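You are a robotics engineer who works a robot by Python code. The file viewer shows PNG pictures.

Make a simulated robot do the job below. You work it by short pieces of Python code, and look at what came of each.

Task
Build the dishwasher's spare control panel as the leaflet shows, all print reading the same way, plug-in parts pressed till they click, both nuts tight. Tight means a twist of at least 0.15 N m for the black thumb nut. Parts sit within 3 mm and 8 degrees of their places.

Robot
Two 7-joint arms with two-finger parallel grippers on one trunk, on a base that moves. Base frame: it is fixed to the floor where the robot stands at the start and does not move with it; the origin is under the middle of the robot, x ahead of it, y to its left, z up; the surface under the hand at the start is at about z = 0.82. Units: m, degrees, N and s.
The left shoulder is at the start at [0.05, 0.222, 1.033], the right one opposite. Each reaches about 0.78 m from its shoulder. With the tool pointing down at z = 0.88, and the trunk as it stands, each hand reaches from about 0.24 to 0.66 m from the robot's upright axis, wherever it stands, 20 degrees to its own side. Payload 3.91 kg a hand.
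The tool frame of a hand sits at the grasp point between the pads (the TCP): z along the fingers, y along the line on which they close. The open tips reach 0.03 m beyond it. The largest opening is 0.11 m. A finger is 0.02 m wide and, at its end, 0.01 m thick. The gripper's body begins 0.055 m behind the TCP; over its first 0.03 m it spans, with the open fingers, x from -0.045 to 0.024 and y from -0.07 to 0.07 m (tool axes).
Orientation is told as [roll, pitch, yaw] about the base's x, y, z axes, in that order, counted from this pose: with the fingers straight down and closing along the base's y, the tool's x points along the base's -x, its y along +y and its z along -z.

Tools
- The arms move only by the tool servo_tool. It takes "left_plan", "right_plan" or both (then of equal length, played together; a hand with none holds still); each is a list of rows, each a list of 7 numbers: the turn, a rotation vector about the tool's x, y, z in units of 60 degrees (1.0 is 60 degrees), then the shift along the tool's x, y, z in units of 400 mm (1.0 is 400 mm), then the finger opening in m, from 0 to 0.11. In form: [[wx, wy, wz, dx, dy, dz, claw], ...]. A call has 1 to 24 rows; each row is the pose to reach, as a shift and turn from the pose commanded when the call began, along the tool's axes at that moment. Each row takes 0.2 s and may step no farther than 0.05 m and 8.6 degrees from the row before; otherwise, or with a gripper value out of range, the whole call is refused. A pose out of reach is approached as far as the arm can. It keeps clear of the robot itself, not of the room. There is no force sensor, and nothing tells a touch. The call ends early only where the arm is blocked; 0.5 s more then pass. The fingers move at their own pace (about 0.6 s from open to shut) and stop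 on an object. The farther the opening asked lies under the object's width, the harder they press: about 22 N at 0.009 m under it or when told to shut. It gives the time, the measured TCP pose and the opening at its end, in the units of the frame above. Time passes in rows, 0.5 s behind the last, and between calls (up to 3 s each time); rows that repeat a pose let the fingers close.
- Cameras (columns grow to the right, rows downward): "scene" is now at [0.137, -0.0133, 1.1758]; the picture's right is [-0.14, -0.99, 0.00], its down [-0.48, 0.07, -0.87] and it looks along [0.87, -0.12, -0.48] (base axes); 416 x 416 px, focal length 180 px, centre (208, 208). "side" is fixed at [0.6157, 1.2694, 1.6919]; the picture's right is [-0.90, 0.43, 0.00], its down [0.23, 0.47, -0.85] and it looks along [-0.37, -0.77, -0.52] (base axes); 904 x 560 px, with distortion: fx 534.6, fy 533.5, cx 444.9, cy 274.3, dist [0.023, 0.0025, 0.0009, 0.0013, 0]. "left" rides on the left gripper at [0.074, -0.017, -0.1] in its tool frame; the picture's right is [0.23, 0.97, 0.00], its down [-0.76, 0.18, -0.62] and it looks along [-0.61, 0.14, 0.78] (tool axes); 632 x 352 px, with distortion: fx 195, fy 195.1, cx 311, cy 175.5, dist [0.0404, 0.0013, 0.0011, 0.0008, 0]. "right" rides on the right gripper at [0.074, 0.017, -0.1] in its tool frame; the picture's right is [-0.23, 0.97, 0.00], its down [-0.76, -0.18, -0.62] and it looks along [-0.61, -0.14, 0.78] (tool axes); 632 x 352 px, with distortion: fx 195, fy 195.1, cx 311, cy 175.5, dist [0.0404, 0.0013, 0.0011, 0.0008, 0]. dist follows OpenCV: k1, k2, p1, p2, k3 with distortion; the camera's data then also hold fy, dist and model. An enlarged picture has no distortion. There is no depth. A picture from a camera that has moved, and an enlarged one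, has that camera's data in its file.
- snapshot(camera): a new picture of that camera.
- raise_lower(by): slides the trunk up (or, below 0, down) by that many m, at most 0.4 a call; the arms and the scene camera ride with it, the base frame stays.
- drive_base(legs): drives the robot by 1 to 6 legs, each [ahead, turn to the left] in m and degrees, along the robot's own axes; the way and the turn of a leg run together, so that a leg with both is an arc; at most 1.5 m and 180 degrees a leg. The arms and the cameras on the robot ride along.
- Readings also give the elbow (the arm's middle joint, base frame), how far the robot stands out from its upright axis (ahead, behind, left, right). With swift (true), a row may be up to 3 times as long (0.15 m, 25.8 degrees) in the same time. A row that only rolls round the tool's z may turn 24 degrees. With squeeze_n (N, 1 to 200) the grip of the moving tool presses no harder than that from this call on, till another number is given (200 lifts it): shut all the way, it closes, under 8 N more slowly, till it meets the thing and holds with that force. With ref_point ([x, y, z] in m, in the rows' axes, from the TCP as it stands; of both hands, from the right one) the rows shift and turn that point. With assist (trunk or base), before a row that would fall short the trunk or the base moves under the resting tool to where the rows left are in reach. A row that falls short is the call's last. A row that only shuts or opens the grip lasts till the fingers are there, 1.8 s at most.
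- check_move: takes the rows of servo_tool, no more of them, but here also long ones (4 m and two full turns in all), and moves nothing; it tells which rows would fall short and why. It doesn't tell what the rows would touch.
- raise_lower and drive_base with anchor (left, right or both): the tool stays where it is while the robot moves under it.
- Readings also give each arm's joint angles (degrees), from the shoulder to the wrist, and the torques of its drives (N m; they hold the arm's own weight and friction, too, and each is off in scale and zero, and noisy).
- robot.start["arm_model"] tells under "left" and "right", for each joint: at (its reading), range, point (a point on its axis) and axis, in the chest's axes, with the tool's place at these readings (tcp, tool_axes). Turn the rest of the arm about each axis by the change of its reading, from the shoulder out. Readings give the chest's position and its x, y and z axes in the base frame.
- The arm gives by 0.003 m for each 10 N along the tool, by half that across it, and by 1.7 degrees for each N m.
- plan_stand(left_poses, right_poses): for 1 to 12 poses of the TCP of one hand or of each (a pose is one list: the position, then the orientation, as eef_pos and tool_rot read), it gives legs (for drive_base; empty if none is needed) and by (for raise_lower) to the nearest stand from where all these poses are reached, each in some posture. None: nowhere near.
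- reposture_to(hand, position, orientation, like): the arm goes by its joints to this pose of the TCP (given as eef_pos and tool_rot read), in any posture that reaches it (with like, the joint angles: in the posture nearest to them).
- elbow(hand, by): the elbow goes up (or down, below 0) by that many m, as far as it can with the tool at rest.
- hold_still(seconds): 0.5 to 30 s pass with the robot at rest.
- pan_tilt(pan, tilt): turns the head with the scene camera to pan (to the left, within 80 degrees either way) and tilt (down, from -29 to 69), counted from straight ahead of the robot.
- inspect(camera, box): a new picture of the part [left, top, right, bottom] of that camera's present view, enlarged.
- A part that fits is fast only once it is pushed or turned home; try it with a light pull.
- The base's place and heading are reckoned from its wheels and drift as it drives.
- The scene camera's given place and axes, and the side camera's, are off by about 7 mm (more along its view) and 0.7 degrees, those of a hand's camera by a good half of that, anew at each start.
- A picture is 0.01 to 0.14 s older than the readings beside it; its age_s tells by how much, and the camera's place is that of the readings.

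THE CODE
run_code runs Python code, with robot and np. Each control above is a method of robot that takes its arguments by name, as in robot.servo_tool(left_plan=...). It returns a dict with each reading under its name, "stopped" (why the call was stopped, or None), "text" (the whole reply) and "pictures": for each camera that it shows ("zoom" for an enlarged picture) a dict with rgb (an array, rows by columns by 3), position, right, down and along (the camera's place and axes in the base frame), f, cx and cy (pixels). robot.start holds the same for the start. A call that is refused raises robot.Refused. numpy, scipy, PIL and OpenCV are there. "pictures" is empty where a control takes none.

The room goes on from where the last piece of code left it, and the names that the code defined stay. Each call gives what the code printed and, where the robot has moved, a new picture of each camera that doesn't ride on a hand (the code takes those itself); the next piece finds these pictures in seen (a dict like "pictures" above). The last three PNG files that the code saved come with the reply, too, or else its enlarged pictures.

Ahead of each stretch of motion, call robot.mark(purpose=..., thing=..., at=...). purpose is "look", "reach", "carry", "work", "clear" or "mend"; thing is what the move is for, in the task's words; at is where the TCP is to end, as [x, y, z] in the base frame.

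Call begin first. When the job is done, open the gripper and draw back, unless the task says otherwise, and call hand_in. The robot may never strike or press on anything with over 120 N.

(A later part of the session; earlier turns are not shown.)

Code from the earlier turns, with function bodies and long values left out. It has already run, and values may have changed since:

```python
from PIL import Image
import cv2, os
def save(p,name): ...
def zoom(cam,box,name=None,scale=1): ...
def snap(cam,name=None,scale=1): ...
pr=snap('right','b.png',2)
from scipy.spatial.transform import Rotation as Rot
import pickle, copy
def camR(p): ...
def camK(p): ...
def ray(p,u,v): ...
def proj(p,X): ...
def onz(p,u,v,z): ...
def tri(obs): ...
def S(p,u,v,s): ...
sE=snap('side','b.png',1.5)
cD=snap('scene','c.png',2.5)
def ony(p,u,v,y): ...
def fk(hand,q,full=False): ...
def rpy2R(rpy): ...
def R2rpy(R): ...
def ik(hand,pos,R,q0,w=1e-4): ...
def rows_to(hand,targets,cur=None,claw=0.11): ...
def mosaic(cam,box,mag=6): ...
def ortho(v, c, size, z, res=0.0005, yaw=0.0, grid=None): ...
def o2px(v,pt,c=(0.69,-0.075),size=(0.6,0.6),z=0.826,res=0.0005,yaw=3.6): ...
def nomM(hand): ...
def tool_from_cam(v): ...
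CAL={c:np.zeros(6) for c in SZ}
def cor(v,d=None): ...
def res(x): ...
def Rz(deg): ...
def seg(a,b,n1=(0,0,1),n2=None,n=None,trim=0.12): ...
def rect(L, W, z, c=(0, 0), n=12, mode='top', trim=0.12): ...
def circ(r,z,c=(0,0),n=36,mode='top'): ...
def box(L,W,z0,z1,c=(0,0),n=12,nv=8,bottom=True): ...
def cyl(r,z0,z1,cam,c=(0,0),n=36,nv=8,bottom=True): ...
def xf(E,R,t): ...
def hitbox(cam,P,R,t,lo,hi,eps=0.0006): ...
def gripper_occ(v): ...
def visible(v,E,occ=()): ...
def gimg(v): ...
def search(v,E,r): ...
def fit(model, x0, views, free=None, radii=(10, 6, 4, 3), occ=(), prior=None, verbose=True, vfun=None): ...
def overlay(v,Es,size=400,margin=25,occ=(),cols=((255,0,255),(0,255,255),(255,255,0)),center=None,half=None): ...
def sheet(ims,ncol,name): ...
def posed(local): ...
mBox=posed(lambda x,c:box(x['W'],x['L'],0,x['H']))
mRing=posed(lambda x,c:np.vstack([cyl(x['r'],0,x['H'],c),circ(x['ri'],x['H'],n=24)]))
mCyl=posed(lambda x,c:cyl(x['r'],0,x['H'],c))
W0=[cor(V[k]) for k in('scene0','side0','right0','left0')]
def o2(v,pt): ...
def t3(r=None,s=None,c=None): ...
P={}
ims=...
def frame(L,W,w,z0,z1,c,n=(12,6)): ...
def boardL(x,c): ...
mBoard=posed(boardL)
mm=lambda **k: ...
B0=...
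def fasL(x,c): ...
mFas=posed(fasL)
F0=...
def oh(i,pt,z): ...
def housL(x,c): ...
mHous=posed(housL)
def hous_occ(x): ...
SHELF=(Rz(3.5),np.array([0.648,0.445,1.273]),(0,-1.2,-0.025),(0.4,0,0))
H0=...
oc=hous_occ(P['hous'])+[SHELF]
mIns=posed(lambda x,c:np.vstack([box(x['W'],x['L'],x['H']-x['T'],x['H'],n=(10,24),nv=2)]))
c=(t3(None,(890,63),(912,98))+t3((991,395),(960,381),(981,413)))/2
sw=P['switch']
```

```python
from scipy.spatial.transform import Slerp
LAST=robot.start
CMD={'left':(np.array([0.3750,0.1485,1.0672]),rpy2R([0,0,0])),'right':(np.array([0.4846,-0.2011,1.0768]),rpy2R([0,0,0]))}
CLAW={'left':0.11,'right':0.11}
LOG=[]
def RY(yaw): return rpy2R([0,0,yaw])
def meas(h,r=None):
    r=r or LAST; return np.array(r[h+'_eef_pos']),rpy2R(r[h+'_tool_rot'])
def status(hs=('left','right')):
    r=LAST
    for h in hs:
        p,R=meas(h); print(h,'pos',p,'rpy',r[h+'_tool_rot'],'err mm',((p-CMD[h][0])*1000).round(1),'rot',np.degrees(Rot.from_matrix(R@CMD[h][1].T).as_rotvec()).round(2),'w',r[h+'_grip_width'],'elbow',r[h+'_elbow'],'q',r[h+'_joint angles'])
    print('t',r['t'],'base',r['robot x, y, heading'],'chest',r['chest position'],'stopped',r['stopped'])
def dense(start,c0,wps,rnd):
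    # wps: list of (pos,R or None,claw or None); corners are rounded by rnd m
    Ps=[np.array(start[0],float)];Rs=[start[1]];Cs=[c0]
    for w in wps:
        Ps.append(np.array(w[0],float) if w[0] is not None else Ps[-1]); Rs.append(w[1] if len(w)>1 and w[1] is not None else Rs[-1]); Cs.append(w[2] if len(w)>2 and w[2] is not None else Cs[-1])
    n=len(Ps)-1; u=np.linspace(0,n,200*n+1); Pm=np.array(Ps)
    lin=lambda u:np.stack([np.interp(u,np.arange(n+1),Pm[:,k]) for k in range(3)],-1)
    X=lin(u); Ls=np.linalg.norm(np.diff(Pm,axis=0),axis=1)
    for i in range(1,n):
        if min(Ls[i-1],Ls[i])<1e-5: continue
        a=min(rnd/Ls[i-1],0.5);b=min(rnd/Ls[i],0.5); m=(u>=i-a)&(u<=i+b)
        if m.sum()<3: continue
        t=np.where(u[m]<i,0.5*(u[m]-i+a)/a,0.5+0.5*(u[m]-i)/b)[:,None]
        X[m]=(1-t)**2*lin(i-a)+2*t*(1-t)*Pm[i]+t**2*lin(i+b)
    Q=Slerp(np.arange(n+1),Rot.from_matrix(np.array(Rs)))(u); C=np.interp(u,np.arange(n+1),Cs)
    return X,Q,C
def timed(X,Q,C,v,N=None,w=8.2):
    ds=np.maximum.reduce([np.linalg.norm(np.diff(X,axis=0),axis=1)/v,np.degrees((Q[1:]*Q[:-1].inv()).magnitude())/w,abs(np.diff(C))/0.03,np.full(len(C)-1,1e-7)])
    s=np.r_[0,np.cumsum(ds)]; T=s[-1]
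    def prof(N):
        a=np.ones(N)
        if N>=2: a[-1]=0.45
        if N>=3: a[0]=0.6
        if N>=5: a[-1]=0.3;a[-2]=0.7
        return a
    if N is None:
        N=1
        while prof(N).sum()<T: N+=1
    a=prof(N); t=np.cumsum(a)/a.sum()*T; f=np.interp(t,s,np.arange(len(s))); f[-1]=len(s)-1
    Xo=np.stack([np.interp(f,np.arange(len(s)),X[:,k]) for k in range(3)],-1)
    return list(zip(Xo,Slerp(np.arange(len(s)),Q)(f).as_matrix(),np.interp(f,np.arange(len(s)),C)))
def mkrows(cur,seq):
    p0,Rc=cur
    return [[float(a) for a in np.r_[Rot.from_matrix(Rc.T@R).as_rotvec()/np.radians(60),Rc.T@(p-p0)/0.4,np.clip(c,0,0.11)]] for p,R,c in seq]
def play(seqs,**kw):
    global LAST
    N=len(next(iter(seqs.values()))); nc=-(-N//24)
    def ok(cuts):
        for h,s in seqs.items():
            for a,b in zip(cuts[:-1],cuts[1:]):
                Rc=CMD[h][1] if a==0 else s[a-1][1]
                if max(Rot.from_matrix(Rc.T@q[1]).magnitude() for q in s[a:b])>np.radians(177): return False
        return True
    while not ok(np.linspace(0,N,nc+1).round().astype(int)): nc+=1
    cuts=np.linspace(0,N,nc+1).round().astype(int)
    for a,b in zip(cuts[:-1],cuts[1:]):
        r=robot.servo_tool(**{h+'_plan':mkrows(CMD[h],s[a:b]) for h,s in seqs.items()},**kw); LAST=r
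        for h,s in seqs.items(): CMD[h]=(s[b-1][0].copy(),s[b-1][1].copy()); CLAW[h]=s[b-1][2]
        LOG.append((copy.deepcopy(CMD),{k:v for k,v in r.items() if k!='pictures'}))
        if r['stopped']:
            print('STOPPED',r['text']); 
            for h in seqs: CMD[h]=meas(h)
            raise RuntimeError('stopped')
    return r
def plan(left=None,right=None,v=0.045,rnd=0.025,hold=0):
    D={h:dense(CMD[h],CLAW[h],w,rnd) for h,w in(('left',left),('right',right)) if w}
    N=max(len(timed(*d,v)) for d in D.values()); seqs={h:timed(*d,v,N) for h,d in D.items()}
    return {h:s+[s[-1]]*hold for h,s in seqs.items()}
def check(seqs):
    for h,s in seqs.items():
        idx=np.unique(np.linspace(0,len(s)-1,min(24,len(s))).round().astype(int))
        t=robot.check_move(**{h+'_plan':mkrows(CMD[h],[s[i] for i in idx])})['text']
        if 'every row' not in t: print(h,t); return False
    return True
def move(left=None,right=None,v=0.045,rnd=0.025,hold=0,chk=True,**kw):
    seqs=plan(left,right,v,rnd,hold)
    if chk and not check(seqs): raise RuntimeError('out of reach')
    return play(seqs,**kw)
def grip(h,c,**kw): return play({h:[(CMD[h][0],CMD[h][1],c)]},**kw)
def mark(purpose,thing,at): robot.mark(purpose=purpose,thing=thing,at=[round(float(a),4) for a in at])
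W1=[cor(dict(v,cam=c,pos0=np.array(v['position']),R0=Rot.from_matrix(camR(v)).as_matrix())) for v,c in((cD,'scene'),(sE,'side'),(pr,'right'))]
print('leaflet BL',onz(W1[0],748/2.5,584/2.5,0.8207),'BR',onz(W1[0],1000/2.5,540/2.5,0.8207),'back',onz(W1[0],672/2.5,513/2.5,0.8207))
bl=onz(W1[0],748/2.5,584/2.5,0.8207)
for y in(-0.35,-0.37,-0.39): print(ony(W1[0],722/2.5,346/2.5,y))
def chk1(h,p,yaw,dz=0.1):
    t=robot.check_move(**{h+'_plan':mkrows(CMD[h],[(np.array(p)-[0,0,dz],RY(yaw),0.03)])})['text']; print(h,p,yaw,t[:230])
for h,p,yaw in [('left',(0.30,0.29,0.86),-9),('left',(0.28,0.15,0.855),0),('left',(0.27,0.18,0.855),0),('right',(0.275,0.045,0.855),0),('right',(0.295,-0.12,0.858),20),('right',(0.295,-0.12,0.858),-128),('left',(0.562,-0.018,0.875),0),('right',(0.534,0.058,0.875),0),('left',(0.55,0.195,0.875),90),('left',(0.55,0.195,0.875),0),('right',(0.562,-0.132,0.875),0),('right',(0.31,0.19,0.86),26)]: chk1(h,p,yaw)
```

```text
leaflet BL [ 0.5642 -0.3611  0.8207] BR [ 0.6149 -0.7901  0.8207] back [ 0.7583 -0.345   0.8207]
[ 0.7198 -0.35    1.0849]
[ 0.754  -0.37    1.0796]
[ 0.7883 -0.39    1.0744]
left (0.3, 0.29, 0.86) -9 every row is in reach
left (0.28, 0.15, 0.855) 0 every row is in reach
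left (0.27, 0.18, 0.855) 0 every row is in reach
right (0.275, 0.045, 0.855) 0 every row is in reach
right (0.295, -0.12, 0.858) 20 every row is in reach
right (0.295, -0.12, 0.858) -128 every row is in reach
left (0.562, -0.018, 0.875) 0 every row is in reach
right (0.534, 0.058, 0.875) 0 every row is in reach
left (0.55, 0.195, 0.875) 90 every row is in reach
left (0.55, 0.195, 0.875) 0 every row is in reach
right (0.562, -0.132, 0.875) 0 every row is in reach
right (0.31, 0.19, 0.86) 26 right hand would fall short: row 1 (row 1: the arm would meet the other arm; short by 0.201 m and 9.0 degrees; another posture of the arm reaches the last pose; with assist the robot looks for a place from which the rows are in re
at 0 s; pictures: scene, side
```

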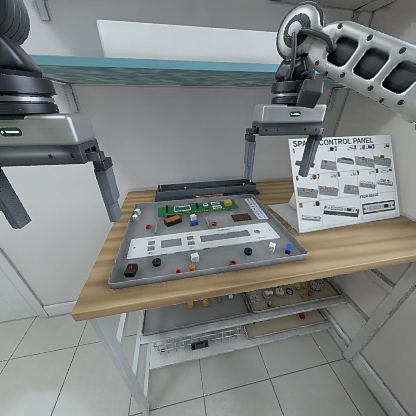

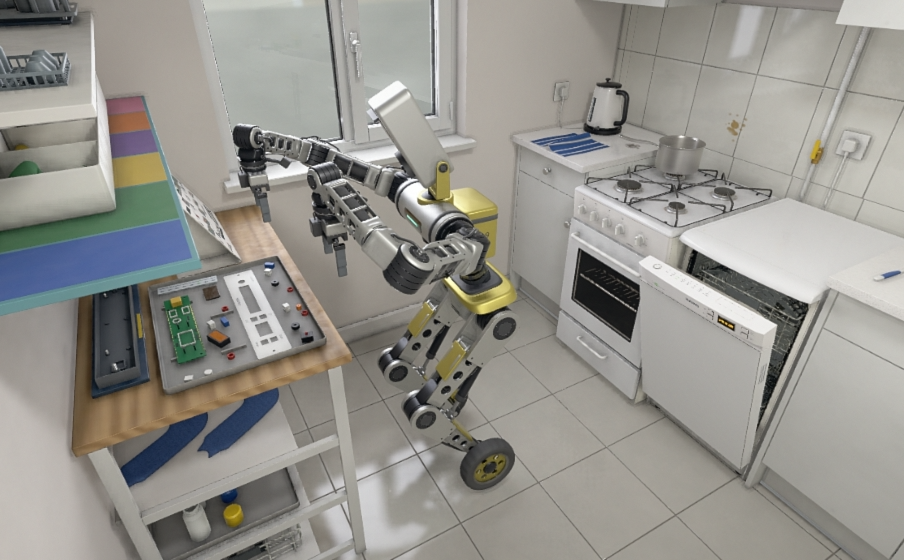

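```python
HS=P['hous']
def hpt(x,y,z): return np.array([HS['x'],HS['y'],HS['z']])+Rz(HS['yaw'])@np.array([x,y,z])
def stand(theta,Dn,ss):
    hd=HS['yaw']-theta; S_=hpt(-Dn,ss,0); b=S_-Rz(hd)@np.array([0.05,0.2222,0]); return np.array([b[0],b[1],0]),hd
def vtest(st,dz,seq,park=(0.3,-0.3,0.98)):
    b,hd=st; L=[(Rz(-hd)@(np.array(p)-b)-[0,0,dz],RY(y-hd),0.03) for p,y in seq]
    r=robot.check_move(left_plan=mkrows(CMD['left'],L),right_plan=mkrows(CMD['right'],[(np.array(park),RY(0),0.11)]*len(L)))
    return r
front={'switch':-6,'nut1':0,'rg4':3,'buz':3,'key3':13,'rg3':3,'nut2':3,'key4':50,'relB':55}
for th,dz in((15,0.2),(30,0.2),(45,0.2),(30,0.15)):
    st=stand(th,0.505,0); print('theta',th,dz,st)
    for k,yw in front.items():
        p=np.array([P[k]['x'],P[k]['y'],0.856]); far=hpt(0,0,0.07)
        r=vtest(st,dz,[(far,3),(p+[0.1,0,0.06],yw),(p+[0,0,0.04],yw),(p,yw),(p+[0,0,0.05],yw),(far,3),(hpt(0.012,-0.162,0.01),3)])
        print('  ',k,r['text'][:170].replace('\n',' '))
print(r.keys())
```

```text
theta 15 0.2 (array([ 0.3099, -0.3464,  0.    ]), np.float64(-11.597467239117139))
   switch left hand would fall short: row 2, 3 (row 2: joint 7 at its end (1 is at the shoulder); short by 0.018 m and 0.0 degrees; another posture of the arm reaches the last pose
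   nut1 every row is in reach
   rg4 left hand would fall short: row 5 (row 5: joint 4 at its end (1 is at the shoulder); short by 0.009 m and 0.0 degrees; another posture of the arm reaches the last pose; w
   buz left hand would fall short: row 3, 5, 6 (row 3: joint 4 at its end (1 is at the shoulder); short by 0.067 m and 0.0 degrees; another posture of the arm reaches the last p
   key3 left hand would fall short: row 3, 5, 6 (row 3: joint 4 at its end (1 is at the shoulder); short by 0.035 m and 0.0 degrees; another posture of the arm reaches the last p
   rg3 left hand would fall short: row 2, 3, 4, 5, 6 (row 2: joint 4 at its end (1 is at the shoulder); short by 0.021 m and 0.0 degrees; another posture of the arm reaches the 
   nut2 left hand would fall short: row 3, 4, 5, 6 (row 3: joint 4 at its end (1 is at the shoulder); short by 0.086 m and 0.0 degrees; another posture of the arm reaches the las
   key4 left hand would fall short: row 3, 4, 5, 6 (row 3: joint 4 at its end (1 is at the shoulder); short by 0.039 m and 0.0 degrees; another posture of the arm reaches the las
   relB left hand would fall short: row 3, 4, 5 (row 3: the arm would meet the robot's body; short by 0.004 m and 0.0 degrees; another posture of the arm reaches the last pose; w
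theta 30 0.2 (array([ 0.2594, -0.3151,  0.    ]), np.float64(-26.59746723911714))
   switch left hand would fall short: row 2, 3 (row 2: joint 7 at its end (1 is at the shoulder); short by 0.014 m and 0.0 degrees; another posture of the arm reaches the last pose
   nut1 every row is in reach
   rg4 left hand would fall short: row 5, 6 (row 5: joint 4 at its end (1 is at the shoulder); short by 0.008 m and 0.0 degrees; another posture of the arm reaches the last pose
   buz left hand would fall short: row 3, 5, 6 (row 3: joint 4 at its end (1 is at the shoulder); short by 0.067 m and 0.0 degrees; another posture of the arm reaches the last p
   key3 left hand would fall short: row 3, 5, 6 (row 3: joint 4 at its end (1 is at the shoulder); short by 0.039 m and 0.0 degrees; another posture of the arm reaches the last p
   rg3 left hand would fall short: row 2, 3, 4, 5, 6 (row 2: joint 4 at its end (1 is at the shoulder); short by 0.021 m and 0.0 degrees; another posture of the arm reaches the 
   nut2 left hand would fall short: row 3, 4, 5, 6 (row 3: joint 4 at its end (1 is at the shoulder); short by 0.086 m and 0.0 degrees; another posture of the arm reaches the las
   key4 left hand would fall short: row 3, 4, 5, 6 (row 3: joint 4 at its end (1 is at the shoulder); short by 0.034 m and 0.0 degrees; another posture of the arm reaches the las
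   relB left hand would fall short: row 4 (row 4: the arm would meet the robot's body; short by 0.034 m and 0.0 degrees; another posture of the arm reaches the last pose; with as
theta 45 0.2 (array([ 0.2187, -0.2718,  0.    ]), np.float64(-41.59746723911714))
   switch left hand would fall short: row 2, 3 (row 2: joint 2, 7 at its end (1 is at the shoulder); short by 0.013 m and 1.0 degrees; another posture of the arm reaches the last p
   nut1 every row is in reach
   rg4 left hand would fall short: row 4, 5, 6 (row 4: joint 3, 5 at its end (1 is at the shoulder); short by 0.009 m and 0.0 degrees; another posture of the arm reaches the las
   buz left hand would fall short: row 3, 4, 5, 6 (row 3: joint 4 at its end (1 is at the shoulder); short by 0.065 m and 0.0 degrees; another posture of the arm reaches the las
   key3 left hand would fall short: row 3, 5, 6 (row 3: joint 4 at its end (1 is at the shoulder); short by 0.034 m and 0.0 degrees; another posture of the arm reaches the last p
   rg3 left hand would fall short: row 2, 3, 4, 5, 6 (row 2: joint 4 at its end (1 is at the shoulder); short by 0.021 m and 0.0 degrees; another posture of the arm reaches the 
   nut2 left hand would fall short: row 3, 4, 5, 6 (row 3: joint 4 at its end (1 is at the shoulder); short by 0.085 m and 0.0 degrees; another posture of the arm reaches the las
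   key4 left hand would fall short: row 3, 5, 6 (row 3: joint 4 at its end (1 is at the shoulder); short by 0.034 m and 0.0 degrees; another posture of the arm reaches the last p
   relB left hand would fall short: row 4 (row 4: the arm would meet the robot's body; short by 0.035 m and 0.0 degrees; another posture of the arm reaches the last pose; with as
theta 30 0.15 (array([ 0.2594, -0.3151,  0.    ]), np.float64(-26.59746723911714))
   switch left hand would fall short: row 2, 3, 4, 5, 6 (row 2: joint 7 at its end (1 is at the shoulder); short by 0.035 m and 1.0 degrees; another posture of the arm reaches the 
   nut1 every row is in reach
   rg4 left hand would fall short: row 3, 4, 5, 6 (row 3: joint 4 at its end (1 is at the shoulder); short by 0.08 m and 0.0 degrees; another posture of the arm reaches the last
   buz left hand would fall short: row 2, 3, 4, 5, 6 (row 2: joint 4 at its end (1 is at the shoulder); short by 0.008 m and 0.0 degrees; another posture of the arm reaches the 
   key3 left hand would fall short: row 3, 4, 5, 6 (row 3: joint 4 at its end (1 is at the shoulder); short by 0.081 m and 0.0 degrees; another posture of the arm reaches the las
   rg3 left hand would fall short: row 2, 3, 4, 5, 6 (row 2: joint 4 at its end (1 is at the shoulder); short by 0.047 m and 0.0 degrees; another posture of the arm reaches the 
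   nut2 left hand would fall short: row 2, 3, 4, 5, 6 (row 2: joint 4 at its end (1 is at the shoulder); short by 0.013 m and 0.0 degrees; another posture of the arm reaches the 
   key4 left hand would fall short: row 3, 4, 5, 6 (row 3: joint 4 at its end (1 is at the shoulder); short by 0.08 m and 0.0 degrees; another posture of the arm reaches the last
   relB left hand would fall short: row 3, 4, 5, 6 (row 3: joint 4 at its end (1 is at the shoulder); short by 0.055 m and 0.0 degrees; another posture of the arm reaches the las
dict_keys(['stopped', 'text', 'left hand would fall short', 'pictures'])
at 0 s; pictures: scene, side
```

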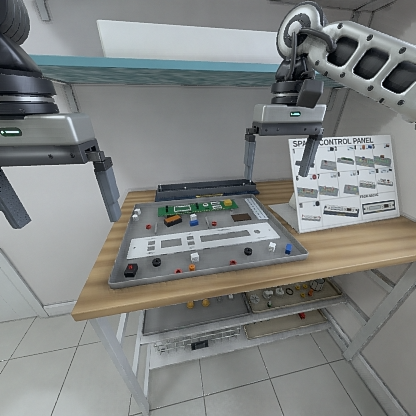

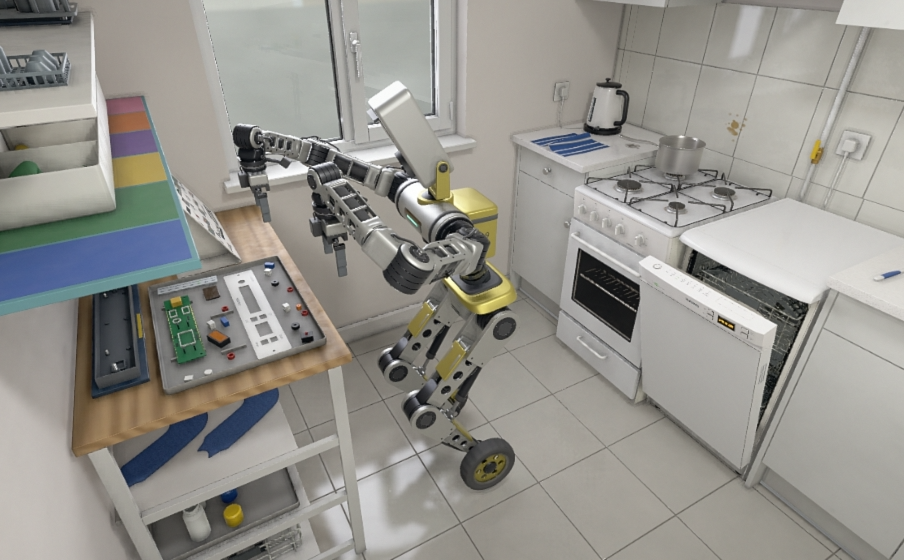

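```python
print('table right end',onz(W1[1],388/1.5,310/1.5,0.8207),onz(W1[1],325/1.5,319/1.5,0.8207))
print('baseboard',onz(W1[1],520/1.5,533/1.5,0),onz(W1[1],575/1.5,516/1.5,0))
for y in(-0.76,-0.8,-0.84): print('sill',ony(W1[1],345/1.5,283/1.5,y),ony(W1[1],712/1.5,212/1.5,y))
FAR=stand(25,0.52,0); print(FAR)
sw=P['switch']; pS=np.array([sw['x'],sw['y'],0.8605])
seqs=plan(left=[(pS+[0,0,0.035],RY(-6.2),0.04)],right=[((0.30,-0.32,1.02),RY(-15)),((0.14,-0.38,0.8),RY(-45)),((0.08,-0.34,0.30),RY(-90))],v=0.048,rnd=0.12)
print(len(seqs['left']),check(seqs))
for q in ([0,10,0,20,0,0,0],[-8,10,0,30,0,22,0],[-8,10,0,30,0,-22,0]):
    p,R=fk('right',q); print(p+[0,0,1.034],R2rpy(R),fk('right',q,True)[2][3])
```

```text
table right end [ 0.4473 -0.7788  0.8207] [ 0.6002 -0.7926  0.8207]
baseboard [ 0.191  -0.7393  0.    ] [ 0.002  -0.7426  0.    ]
sill [ 0.5354 -0.76    0.9191] [-0.4964 -0.76    0.9517]
sill [ 0.5338 -0.8     0.9039] [-0.5183 -0.8     0.9371]
sill [ 0.5322 -0.84    0.8886] [-0.5403 -0.84    0.9225]
(array([ 0.2603, -0.3279,  0.    ]), np.float64(-21.59746723911714))
right right hand would fall short: row 9, 10, 11, 12, 13, 14, 15, 16, 17, 18, 19, 20, 21, 22, 23 (row 9: joint 4 at its end (1 is at the shoulder); short by 0.033 m and 3.0 degrees; no clear posture reaches the last pose from here; it does with the base -0.1 m ahead and 0.0 to the left and the trunk moved by -0.15; with assist the robot looks for a place from which the rows are in reach)
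23 False
[ 0.2147 -0.3531  0.2918] [-10.6299 -19.6774   3.614 ] [ 0.07   -0.2739 -0.2931]
[ 0.2511 -0.3392  0.3355] [-13.6148 -43.0571  10.7912] [ 0.029  -0.2739 -0.293 ]
[ 0.1193 -0.3516  0.2832] [-9.9046  0.1261  1.3824] [ 0.029  -0.2739 -0.293 ]
at 0 s; pictures: scene, side
```

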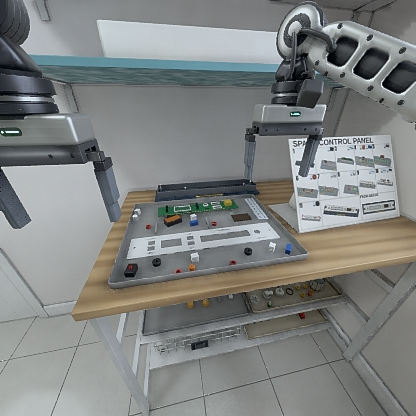

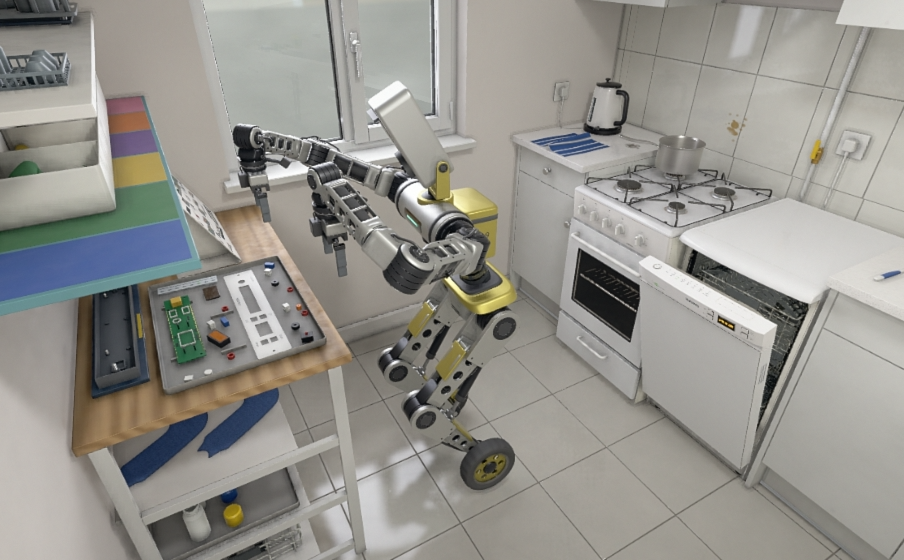

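```python
def zc(cam,box,name=None,scale=1):
    v=zoom(cam,box,name,scale); return cor(dict(v,cam=cam,pos0=np.array(v['position']),R0=Rot.from_matrix(camR(v)).as_matrix()))
z1=zc('side',[160,100,560,380],'a.png',1.5); z2=zc('scene',[300,180,416,400],'b.png',2)
```

```text
at 0 s; pictures: a.png, b.png
```

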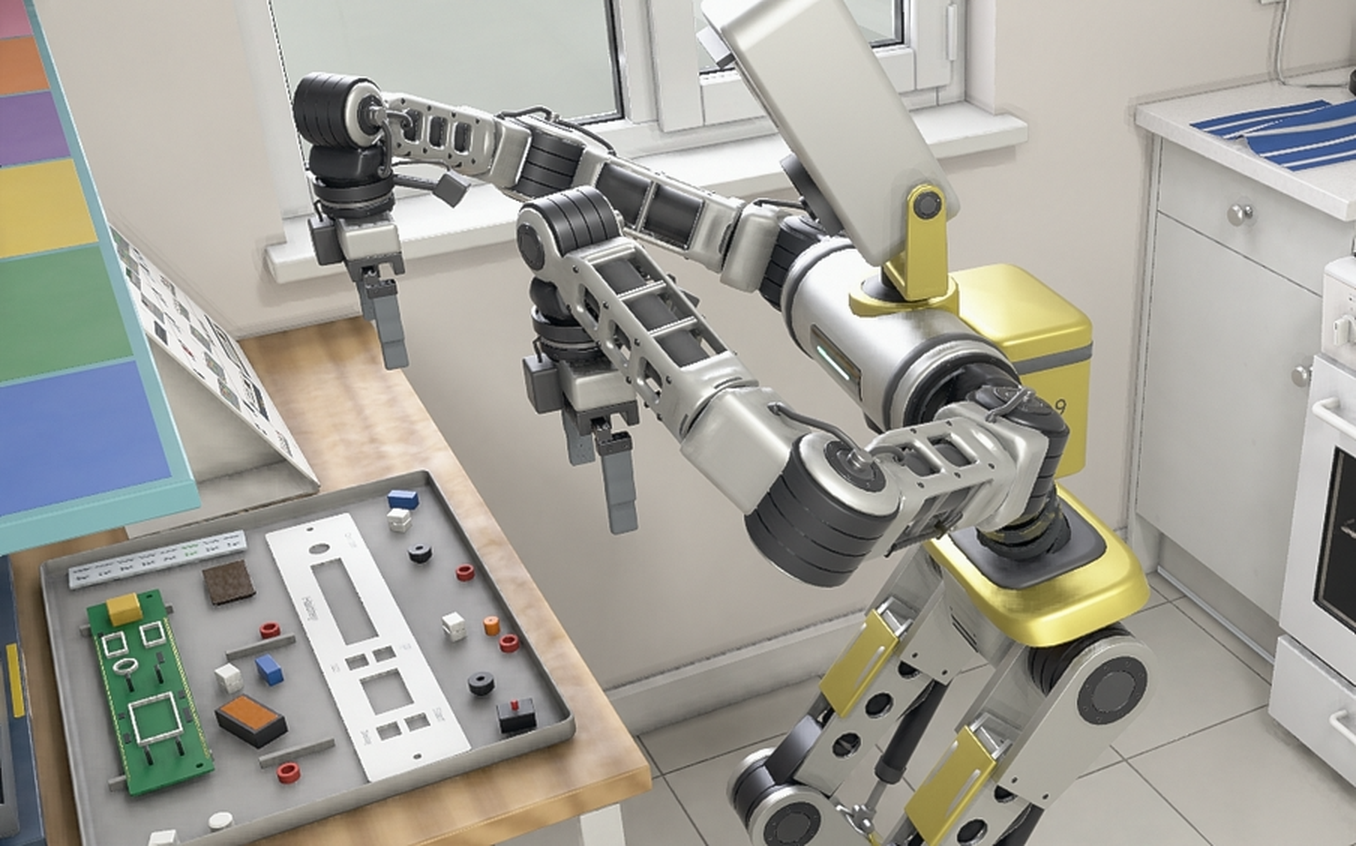

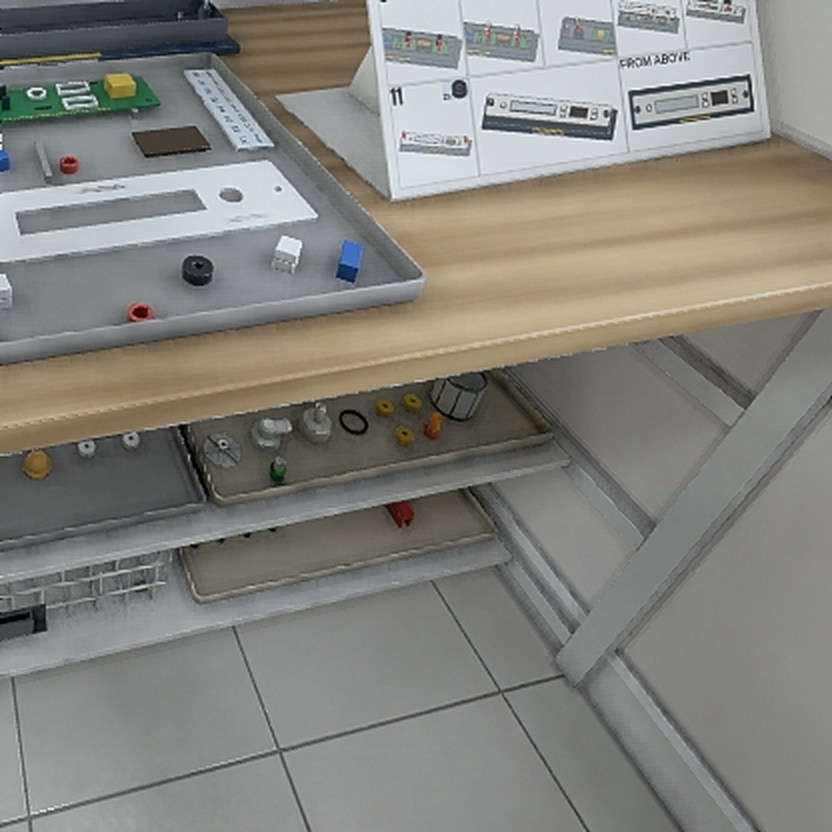

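```python
print([onz(z1,u/1.5,v/1.5,0) for u,v in((640,735),(800,683))],[onz(z2,u/2,v/2,0) for u,v in((585,692),(690,830))])
for y in(-0.76,-0.78,-0.8): print('sill',ony(z1,275/1.5,264/1.5,y),ony(z1,1027/1.5,124/1.5,y))
for yw in (0,-45,-90,-135):
  for path in ([(0.32,-0.30,0.98),(0.27,-0.37,0.7),(0.08,-0.35,0.29)],):
    seqs=plan(right=[(path[0],RY(yw/4)),(path[1],RY(yw/2)),(path[2],RY(yw))],v=0.048,rnd=0.12)
    print(yw,len(seqs['right']),check(seqs))
```

```text
[array([ 0.1582, -0.8264, -0.    ]), array([-0.1314, -0.842 ,  0.    ])] [array([ 0.4707, -0.8098,  0.    ]), array([ 0.3324, -0.8263,  0.    ])]
sill [ 0.5457 -0.76    0.9264] [-0.504  -0.76    0.9516]
sill [ 0.545  -0.78    0.9189] [-0.5151 -0.78    0.9443]
sill [ 0.5443 -0.8     0.9113] [-0.5261 -0.8     0.937 ]
right right hand would fall short: row 20, 21, 22 (row 20: the arm would meet the robot's body; short by 0.009 m and 0.0 degrees; no clear posture reaches the last pose from here; it does with the base -0.1 m ahead and 0.0 to the left and the trunk moved by -0.15; with assist the robot looks for a place from which the rows are in reach)
0 22 False
right right hand would fall short: row 20, 21, 22 (row 20: the arm would meet the robot's body; short by 0.006 m and 0.0 degrees; no clear posture reaches the last pose from here; it does with the base 0.2 m ahead and 0.0 to the left and the trunk moved by -0.15; with assist the robot looks for a place from which the rows are in reach)
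-45 22 False
right right hand would fall short: row 20, 21, 22 (row 20: the arm would meet the robot's body; short by 0.006 m and 1.0 degrees; no clear posture reaches the last pose from here; it does with the base -0.1 m ahead and 0.0 to the left and the trunk moved by -0.15; with assist the robot looks for a place from which the rows are in reach)
-90 22 False
right right hand would fall short: row 22 (row 22: the arm would meet the robot's body; short by 0.009 m and 1.0 degrees; no clear posture reaches the last pose from here; it does with the base -0.1 m ahead and 0.0 to the left and the trunk moved by -0.15; with assist the robot looks for a place from which the rows are in reach)
-135 22 False
at 0 s; pictures: scene, side
```

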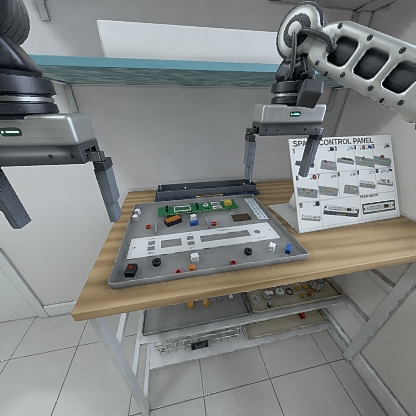

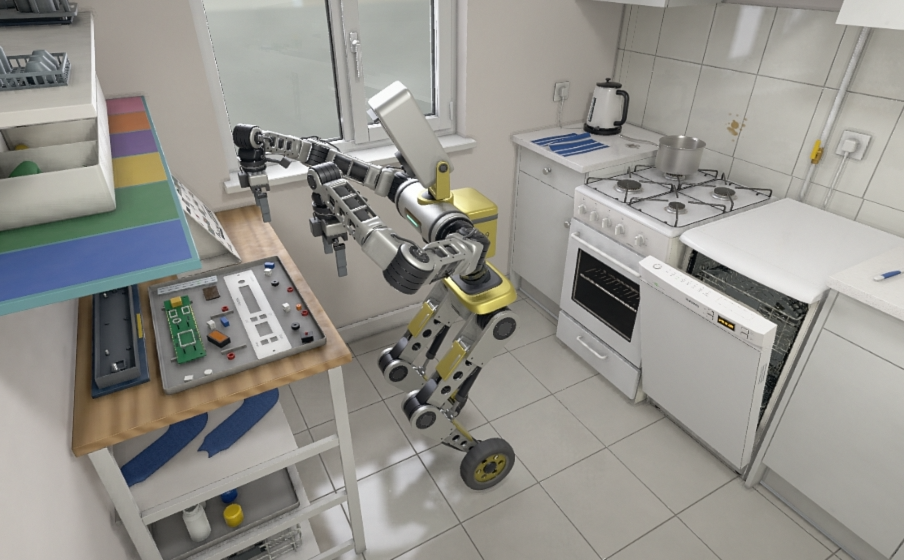

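```python
FAR=stand(30,0.52,0); print(FAR)
LW=[(pS+[0,0,0.035],RY(-6.2),0.04)]
RW=[((0.32,-0.31,0.98),RY(-15)),((0.25,-0.39,0.7),RY(-45)),((0.03,-0.385,0.292),RY(-90),0.03)]
seqs=plan(left=LW,right=RW,v=0.048,rnd=0.12)
print(len(seqs['left']))
if check(seqs):
    mark('reach','switch',pS+[0,0,0.035]); play(seqs); status()
```

```text
(array([ 0.2444, -0.316 ,  0.    ]), np.float64(-26.59746723911714))
22
right right hand would fall short: row 21, 22 (row 21: the arm would meet the robot's body; short by 0.024 m and 2.0 degrees; no clear posture reaches the last pose from here; it does with the base -0.1 m ahead and 0.0 to the left and the trunk moved by -0.15; with assist the robot looks for a place from which the rows are in reach)
at 0 s; pictures: scene, side
```

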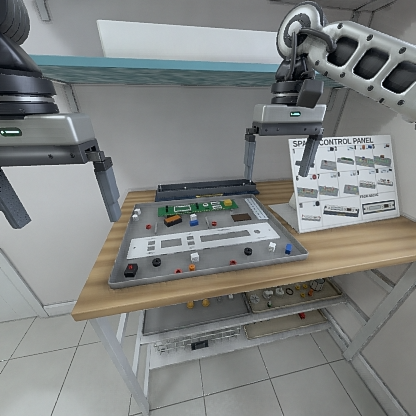

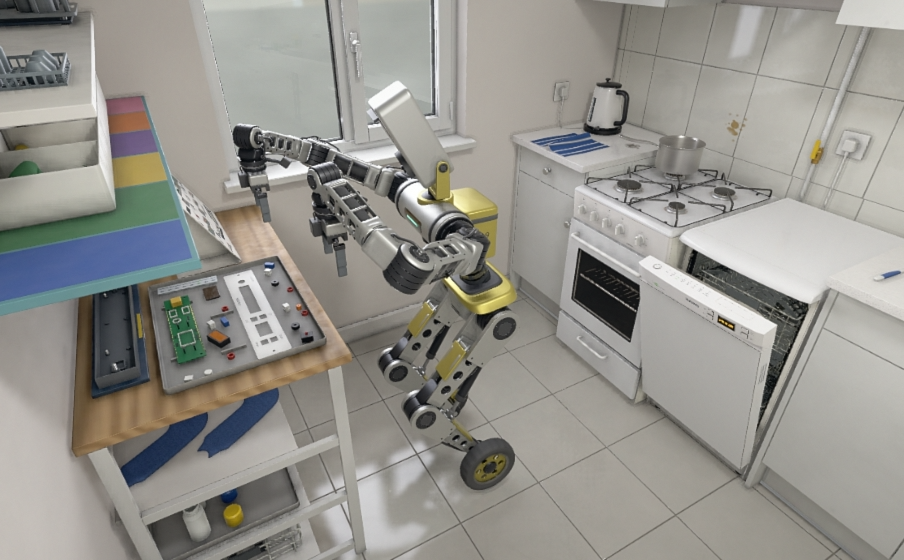

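```python
for fin in [(0.12,-0.39,0.30),(0.15,-0.36,0.30),(0.10,-0.42,0.31),(0.03,-0.43,0.31),(0.18,-0.39,0.33),(0.1,-0.39,0.36)]:
  for yw in (0,-90):
    seqs=plan(right=[((0.32,-0.31,0.98),RY(yw/6)),((0.25,-0.39,0.7),RY(yw/2)),(fin,RY(yw),0.03)],v=0.048,rnd=0.12)
    t=robot.check_move(right_plan=mkrows(CMD['right'],seqs['right']))['text']; print(fin,yw,t[:130])
```

```text
(0.12, -0.39, 0.3) 0 every row is in reach
(0.12, -0.39, 0.3) -90 every row is in reach
(0.15, -0.36, 0.3) 0 every row is in reach
(0.15, -0.36, 0.3) -90 every row is in reach
(0.1, -0.42, 0.31) 0 every row is in reach
(0.1, -0.42, 0.31) -90 every row is in reach
(0.03, -0.43, 0.31) 0 every row is in reach
(0.03, -0.43, 0.31) -90 every row is in reach
(0.18, -0.39, 0.33) 0 every row is in reach
(0.18, -0.39, 0.33) -90 every row is in reach
(0.1, -0.39, 0.36) 0 every row is in reach
(0.1, -0.39, 0.36) -90 every row is in reach
at 0 s; pictures: scene, side
```

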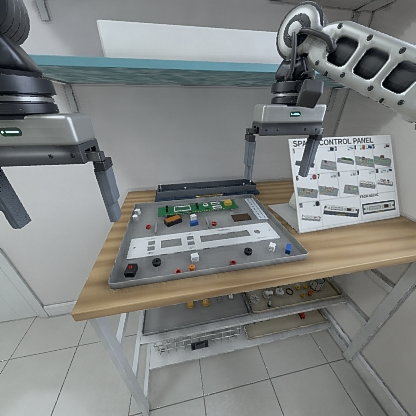

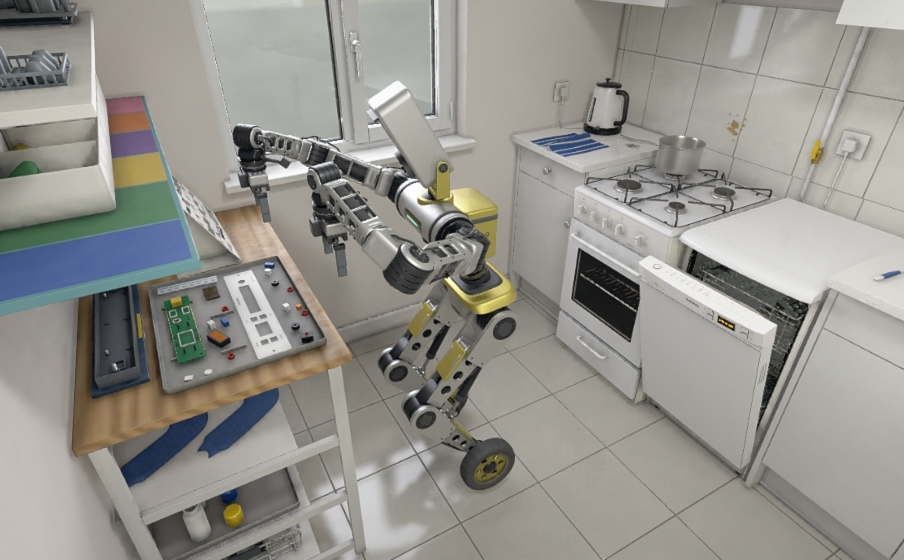

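```python
RW=[((0.32,-0.31,0.98),RY(-10)),((0.25,-0.39,0.7),RY(-30)),((0.14,-0.37,0.296),RY(-60),0.03)]
seqs=plan(left=LW,right=RW,v=0.048,rnd=0.12)
print(len(seqs['left']))
if check(seqs):
    mark('reach','switch',pS+[0,0,0.035]); play(seqs); status()
```

```text
21
right right hand would fall short: row 20, 21 (row 20: the arm would meet the robot's body; short by 0.006 m and 0.0 degrees; no clear posture reaches the last pose from here; it does with the base -0.1 m ahead and 0.0 to the left and the trunk moved by -0.15; with assist the robot looks for a place from which the rows are in reach)
at 0 s; pictures: scene, side
```

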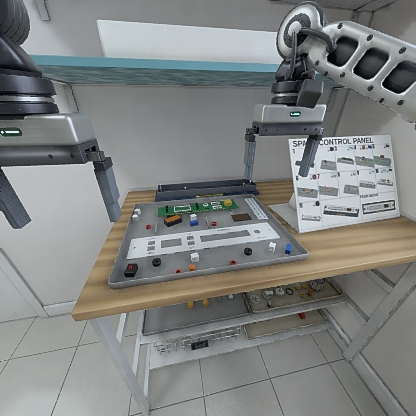

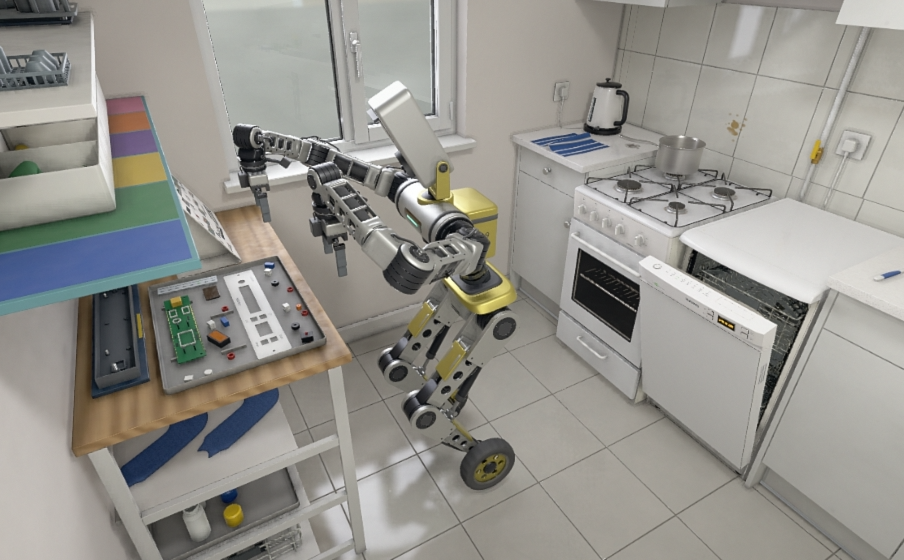

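```python
for fin,yw in [((0.15,-0.37,0.31),-90),((0.15,-0.36,0.30),-90),((0.12,-0.39,0.30),-90)]:
    RW=[((0.32,-0.31,0.98),RY(yw/6)),((0.25,-0.39,0.7),RY(yw/2)),(fin,RY(yw),0.03)]
    seqs=plan(left=LW,right=RW,v=0.048,rnd=0.12)
    if check(seqs):
        print(fin); mark('reach','switch',pS+[0,0,0.035]); play(seqs); status(); break
```

```text
(0.15, -0.37, 0.31)
left pos [0.4711 0.1307 0.8948] rpy [0.1, 0.0, -6.1] err mm [ 0.5  0.3 -0.7] rot [ 0.1  -0.01  0.1 ] w 0.0404 elbow [0.3106, 0.3674, 1.0784] q [99.6, 33.0, -93.8, 92.5, -81.9, 91.2, -126.8]
right pos [ 0.15   -0.3733  0.3094] rpy [-0.1, 0.1, -90.2] err mm [ 0.  -3.3 -0.6] rot [ 0.1  0.1 -0.2] w 0.0305 elbow [0.1353, -0.3668, 0.7887] q [21.9, 32.3, -123.9, 40.0, -130.5, 2.3, -21.2]
t 4.7 base [0.0017, 0.0009, -0.0] chest [0.0002, -0.0003, 1.0343] stopped None
at 5 s; pictures: scene, side
```

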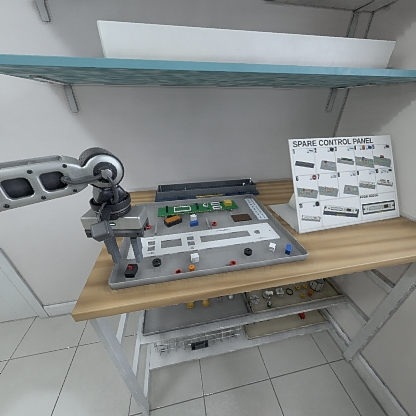

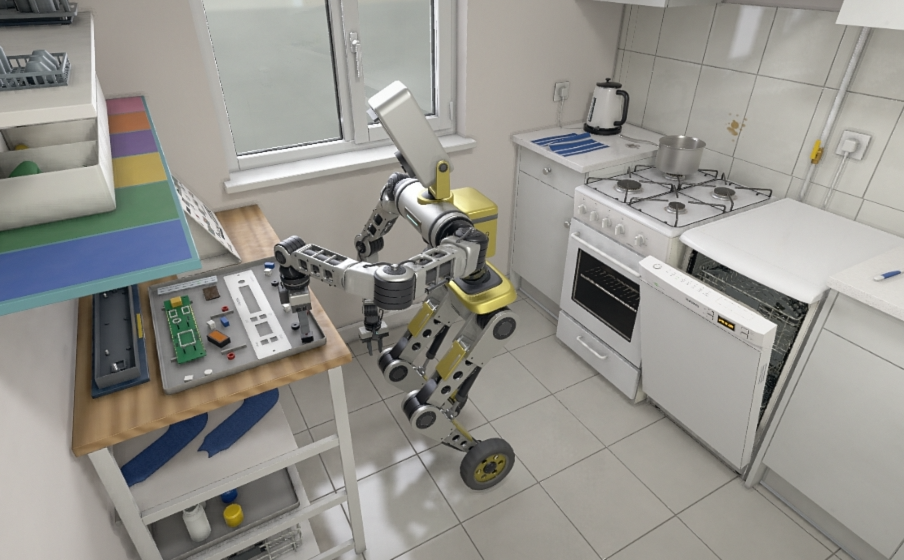

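```python
def mkHE(h):
    mp,mR=nomM(h); d=CAL[h]; return mp+mR@d[:3], mR@Rot.from_rotvec(d[3:]).as_matrix()
HE={h:mkHE(h) for h in('left','right')}; print(HE['left'])
OW=[np.zeros(3),np.eye(3)]   # world = OW[1]@odom+OW[0]
def o2w(pose): return OW[1]@pose[0]+OW[0],OW[1]@pose[1]
def w2o(pose): return OW[1].T@(pose[0]-OW[0]),OW[1].T@pose[1]
def at_tool(v,tool):
    p,R=tool; hp,hR=HE[v['cam']]; w=dict(v); w['tool']=tool; w['position']=p+R@hp; w['right'],w['down'],w['along']=(R@hR).T; return w
HV=[]
def look(box=(190,20,440,235),h='left'):
    v=mosaic(h,box); v['open']=LAST[h+'_grip_width']; v['cmd']=o2w(CMD[h]); v['meas']=o2w(meas(h)); v['camtool']=o2w(tool_from_cam(v))
    v=at_tool(v,v['cmd']); HV.append(v); return v
def pose_of(x):
    R=Rz(x.get('yaw',0))
    if 'roll' in x: R=R@Rot.from_euler('xy',[x['roll'],x['pitch']],degrees=True).as_matrix()
    return np.array([x['x'],x['y'],x['z']]),R
def nutL(x,c): return np.vstack([cyl(x['r'],0.003,x['H'],c),circ(x['ri'],x['H'],n=16)])
mNut=posed(nutL)
MOD={'hous':mHous,'board':mBoard,'fas':mFas,'win':mIns,'lab':mIns,'btn':mCyl,'buz':mRing,'nut1':mNut,'nut2':mNut}
for k in P:
    if k not in MOD: MOD[k]=mRing if k.startswith('rg') else mBox
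def occ_of(k):
    x=P[k]; t,R=pose_of(x); e=0.0005
    if k=='hous': return hous_occ(x)
    if k=='board':
        o=[(R,t,(-x['W']/2,-x['L']/2,-0.003),(x['W']/2,x['L']/2,-1e-4)),(R,t,(-.013,x['ty']-.0125,0),(.013,x['ty']+.0125,x['tH']-e))]
        return o+[(R,t,(s*x['px']-.0013,y-.0038,0),(s*x['px']+.0013,y+.0038,x['pH']-e)) for s in(1,-1) for y in(x['py1'],x['py2'])]
    if k=='fas': return [(R,t,(-x['W']/2,-x['L']/2,-0.0035),(x['W']/2,x['L']/2,-0.0008))]
    if 'r' in x: a=x['r']*0.72; return [(R,t,(-a,-a,0),(a,a,x['H']-e))]
    return [(R,t,(-x['W']/2+e,-x['L']/2+e,0),(x['W']/2-e,x['L']/2-e,x['H']-e))]
def scene_edges(names,cam): return np.vstack([MOD[k](P[k],cam) for k in names])
def dpose(tool,x):
    return tool[0]+[x['x'],x['y'],x['z']],Rot.from_euler('xyz',[x['roll'],x['pitch'],x['yaw']],degrees=True).as_matrix()@tool[1]
def locate(v,names,extra_occ=(),radii=(20,12,6,4,3),tilt=0.25,start=None,free='x y z yaw roll pitch',pz=0.002):
    t0=v['tool'] if start is None else start; v0=at_tool(v,t0); E=scene_edges(names,v0['position'])
    oc=[b for k in P if k not in HELD for b in occ_of(k)]+list(extra_occ)
    pri={'roll':tilt,'pitch':tilt,'z':pz}
    x=fit(lambda x,c:E,dict(x=0,y=0,z=0,yaw=0,roll=0,pitch=0),[v0],free=free,radii=radii,occ=oc,vfun=lambda x,i,v:at_tool(v,dpose(t0,x)),prior={k:s for k,s in pri.items() if k in free.split()})
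    v.update(at_tool(v,dpose(t0,x))); v['E']=E; v['occ']=oc
    print('tool in world',v['tool'][0],R2rpy(v['tool'][1]).round(2),'| minus cmd',((v['tool'][0]-v['cmd'][0])*1000).round(2),'minus meas',((v['tool'][0]-v['meas'][0])*1000).round(2),'minus camtool',((v['tool'][0]-v['camtool'][0])*1000).round(2))
    return v['tool']
def show(v,name='a.png',extra=(),scale=1.):
    im=v['rgb'].copy()
    if scale!=1: im=cv2.resize(im,None,fx=scale,fy=scale,interpolation=cv2.INTER_AREA if scale<1 else cv2.INTER_CUBIC)
    for E,col,oc in [(v['E'],(255,0,255),v['occ'])]+[(e,(0,255,255),()) for e in extra]:
        for q in proj(v,E[visible(v,E,oc),:3])*scale-0.5: cv2.circle(im,(int(q[0]*16),int(q[1]*16)),20,col,-1,cv2.LINE_AA,4)
    Image.fromarray(im).save(name)
HELD=set()
zoom('scene',[290,140,350,200],'c.png',1.5)
v=look(); locate(v,['switch','fas','nut1']); show(v)
```

```text
(array([ 0.0752, -0.0154, -0.0974]), array([[ 0.2342, -0.76  , -0.6063],
       [ 0.9722,  0.1837,  0.1452],
       [ 0.001 , -0.6235,  0.7819]]))
x=0.99(0.09) y=-0.42(0.14) z=-0.47(0.20) yaw=-0.06(0.05) roll=-0.04(0.08) pitch=0.51(0.08) | n 222 / 223 inl 0.83 med 0.54
tool in world [0.4716 0.1299 0.895 ] [-0.09  0.5  -6.26] | minus cmd [ 0.99 -0.42 -0.47] minus meas [ 0.53 -0.76  0.23] minus camtool [ 1.3  -0.12  0.52]
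at 5 s; pictures: c.png, a.png
```

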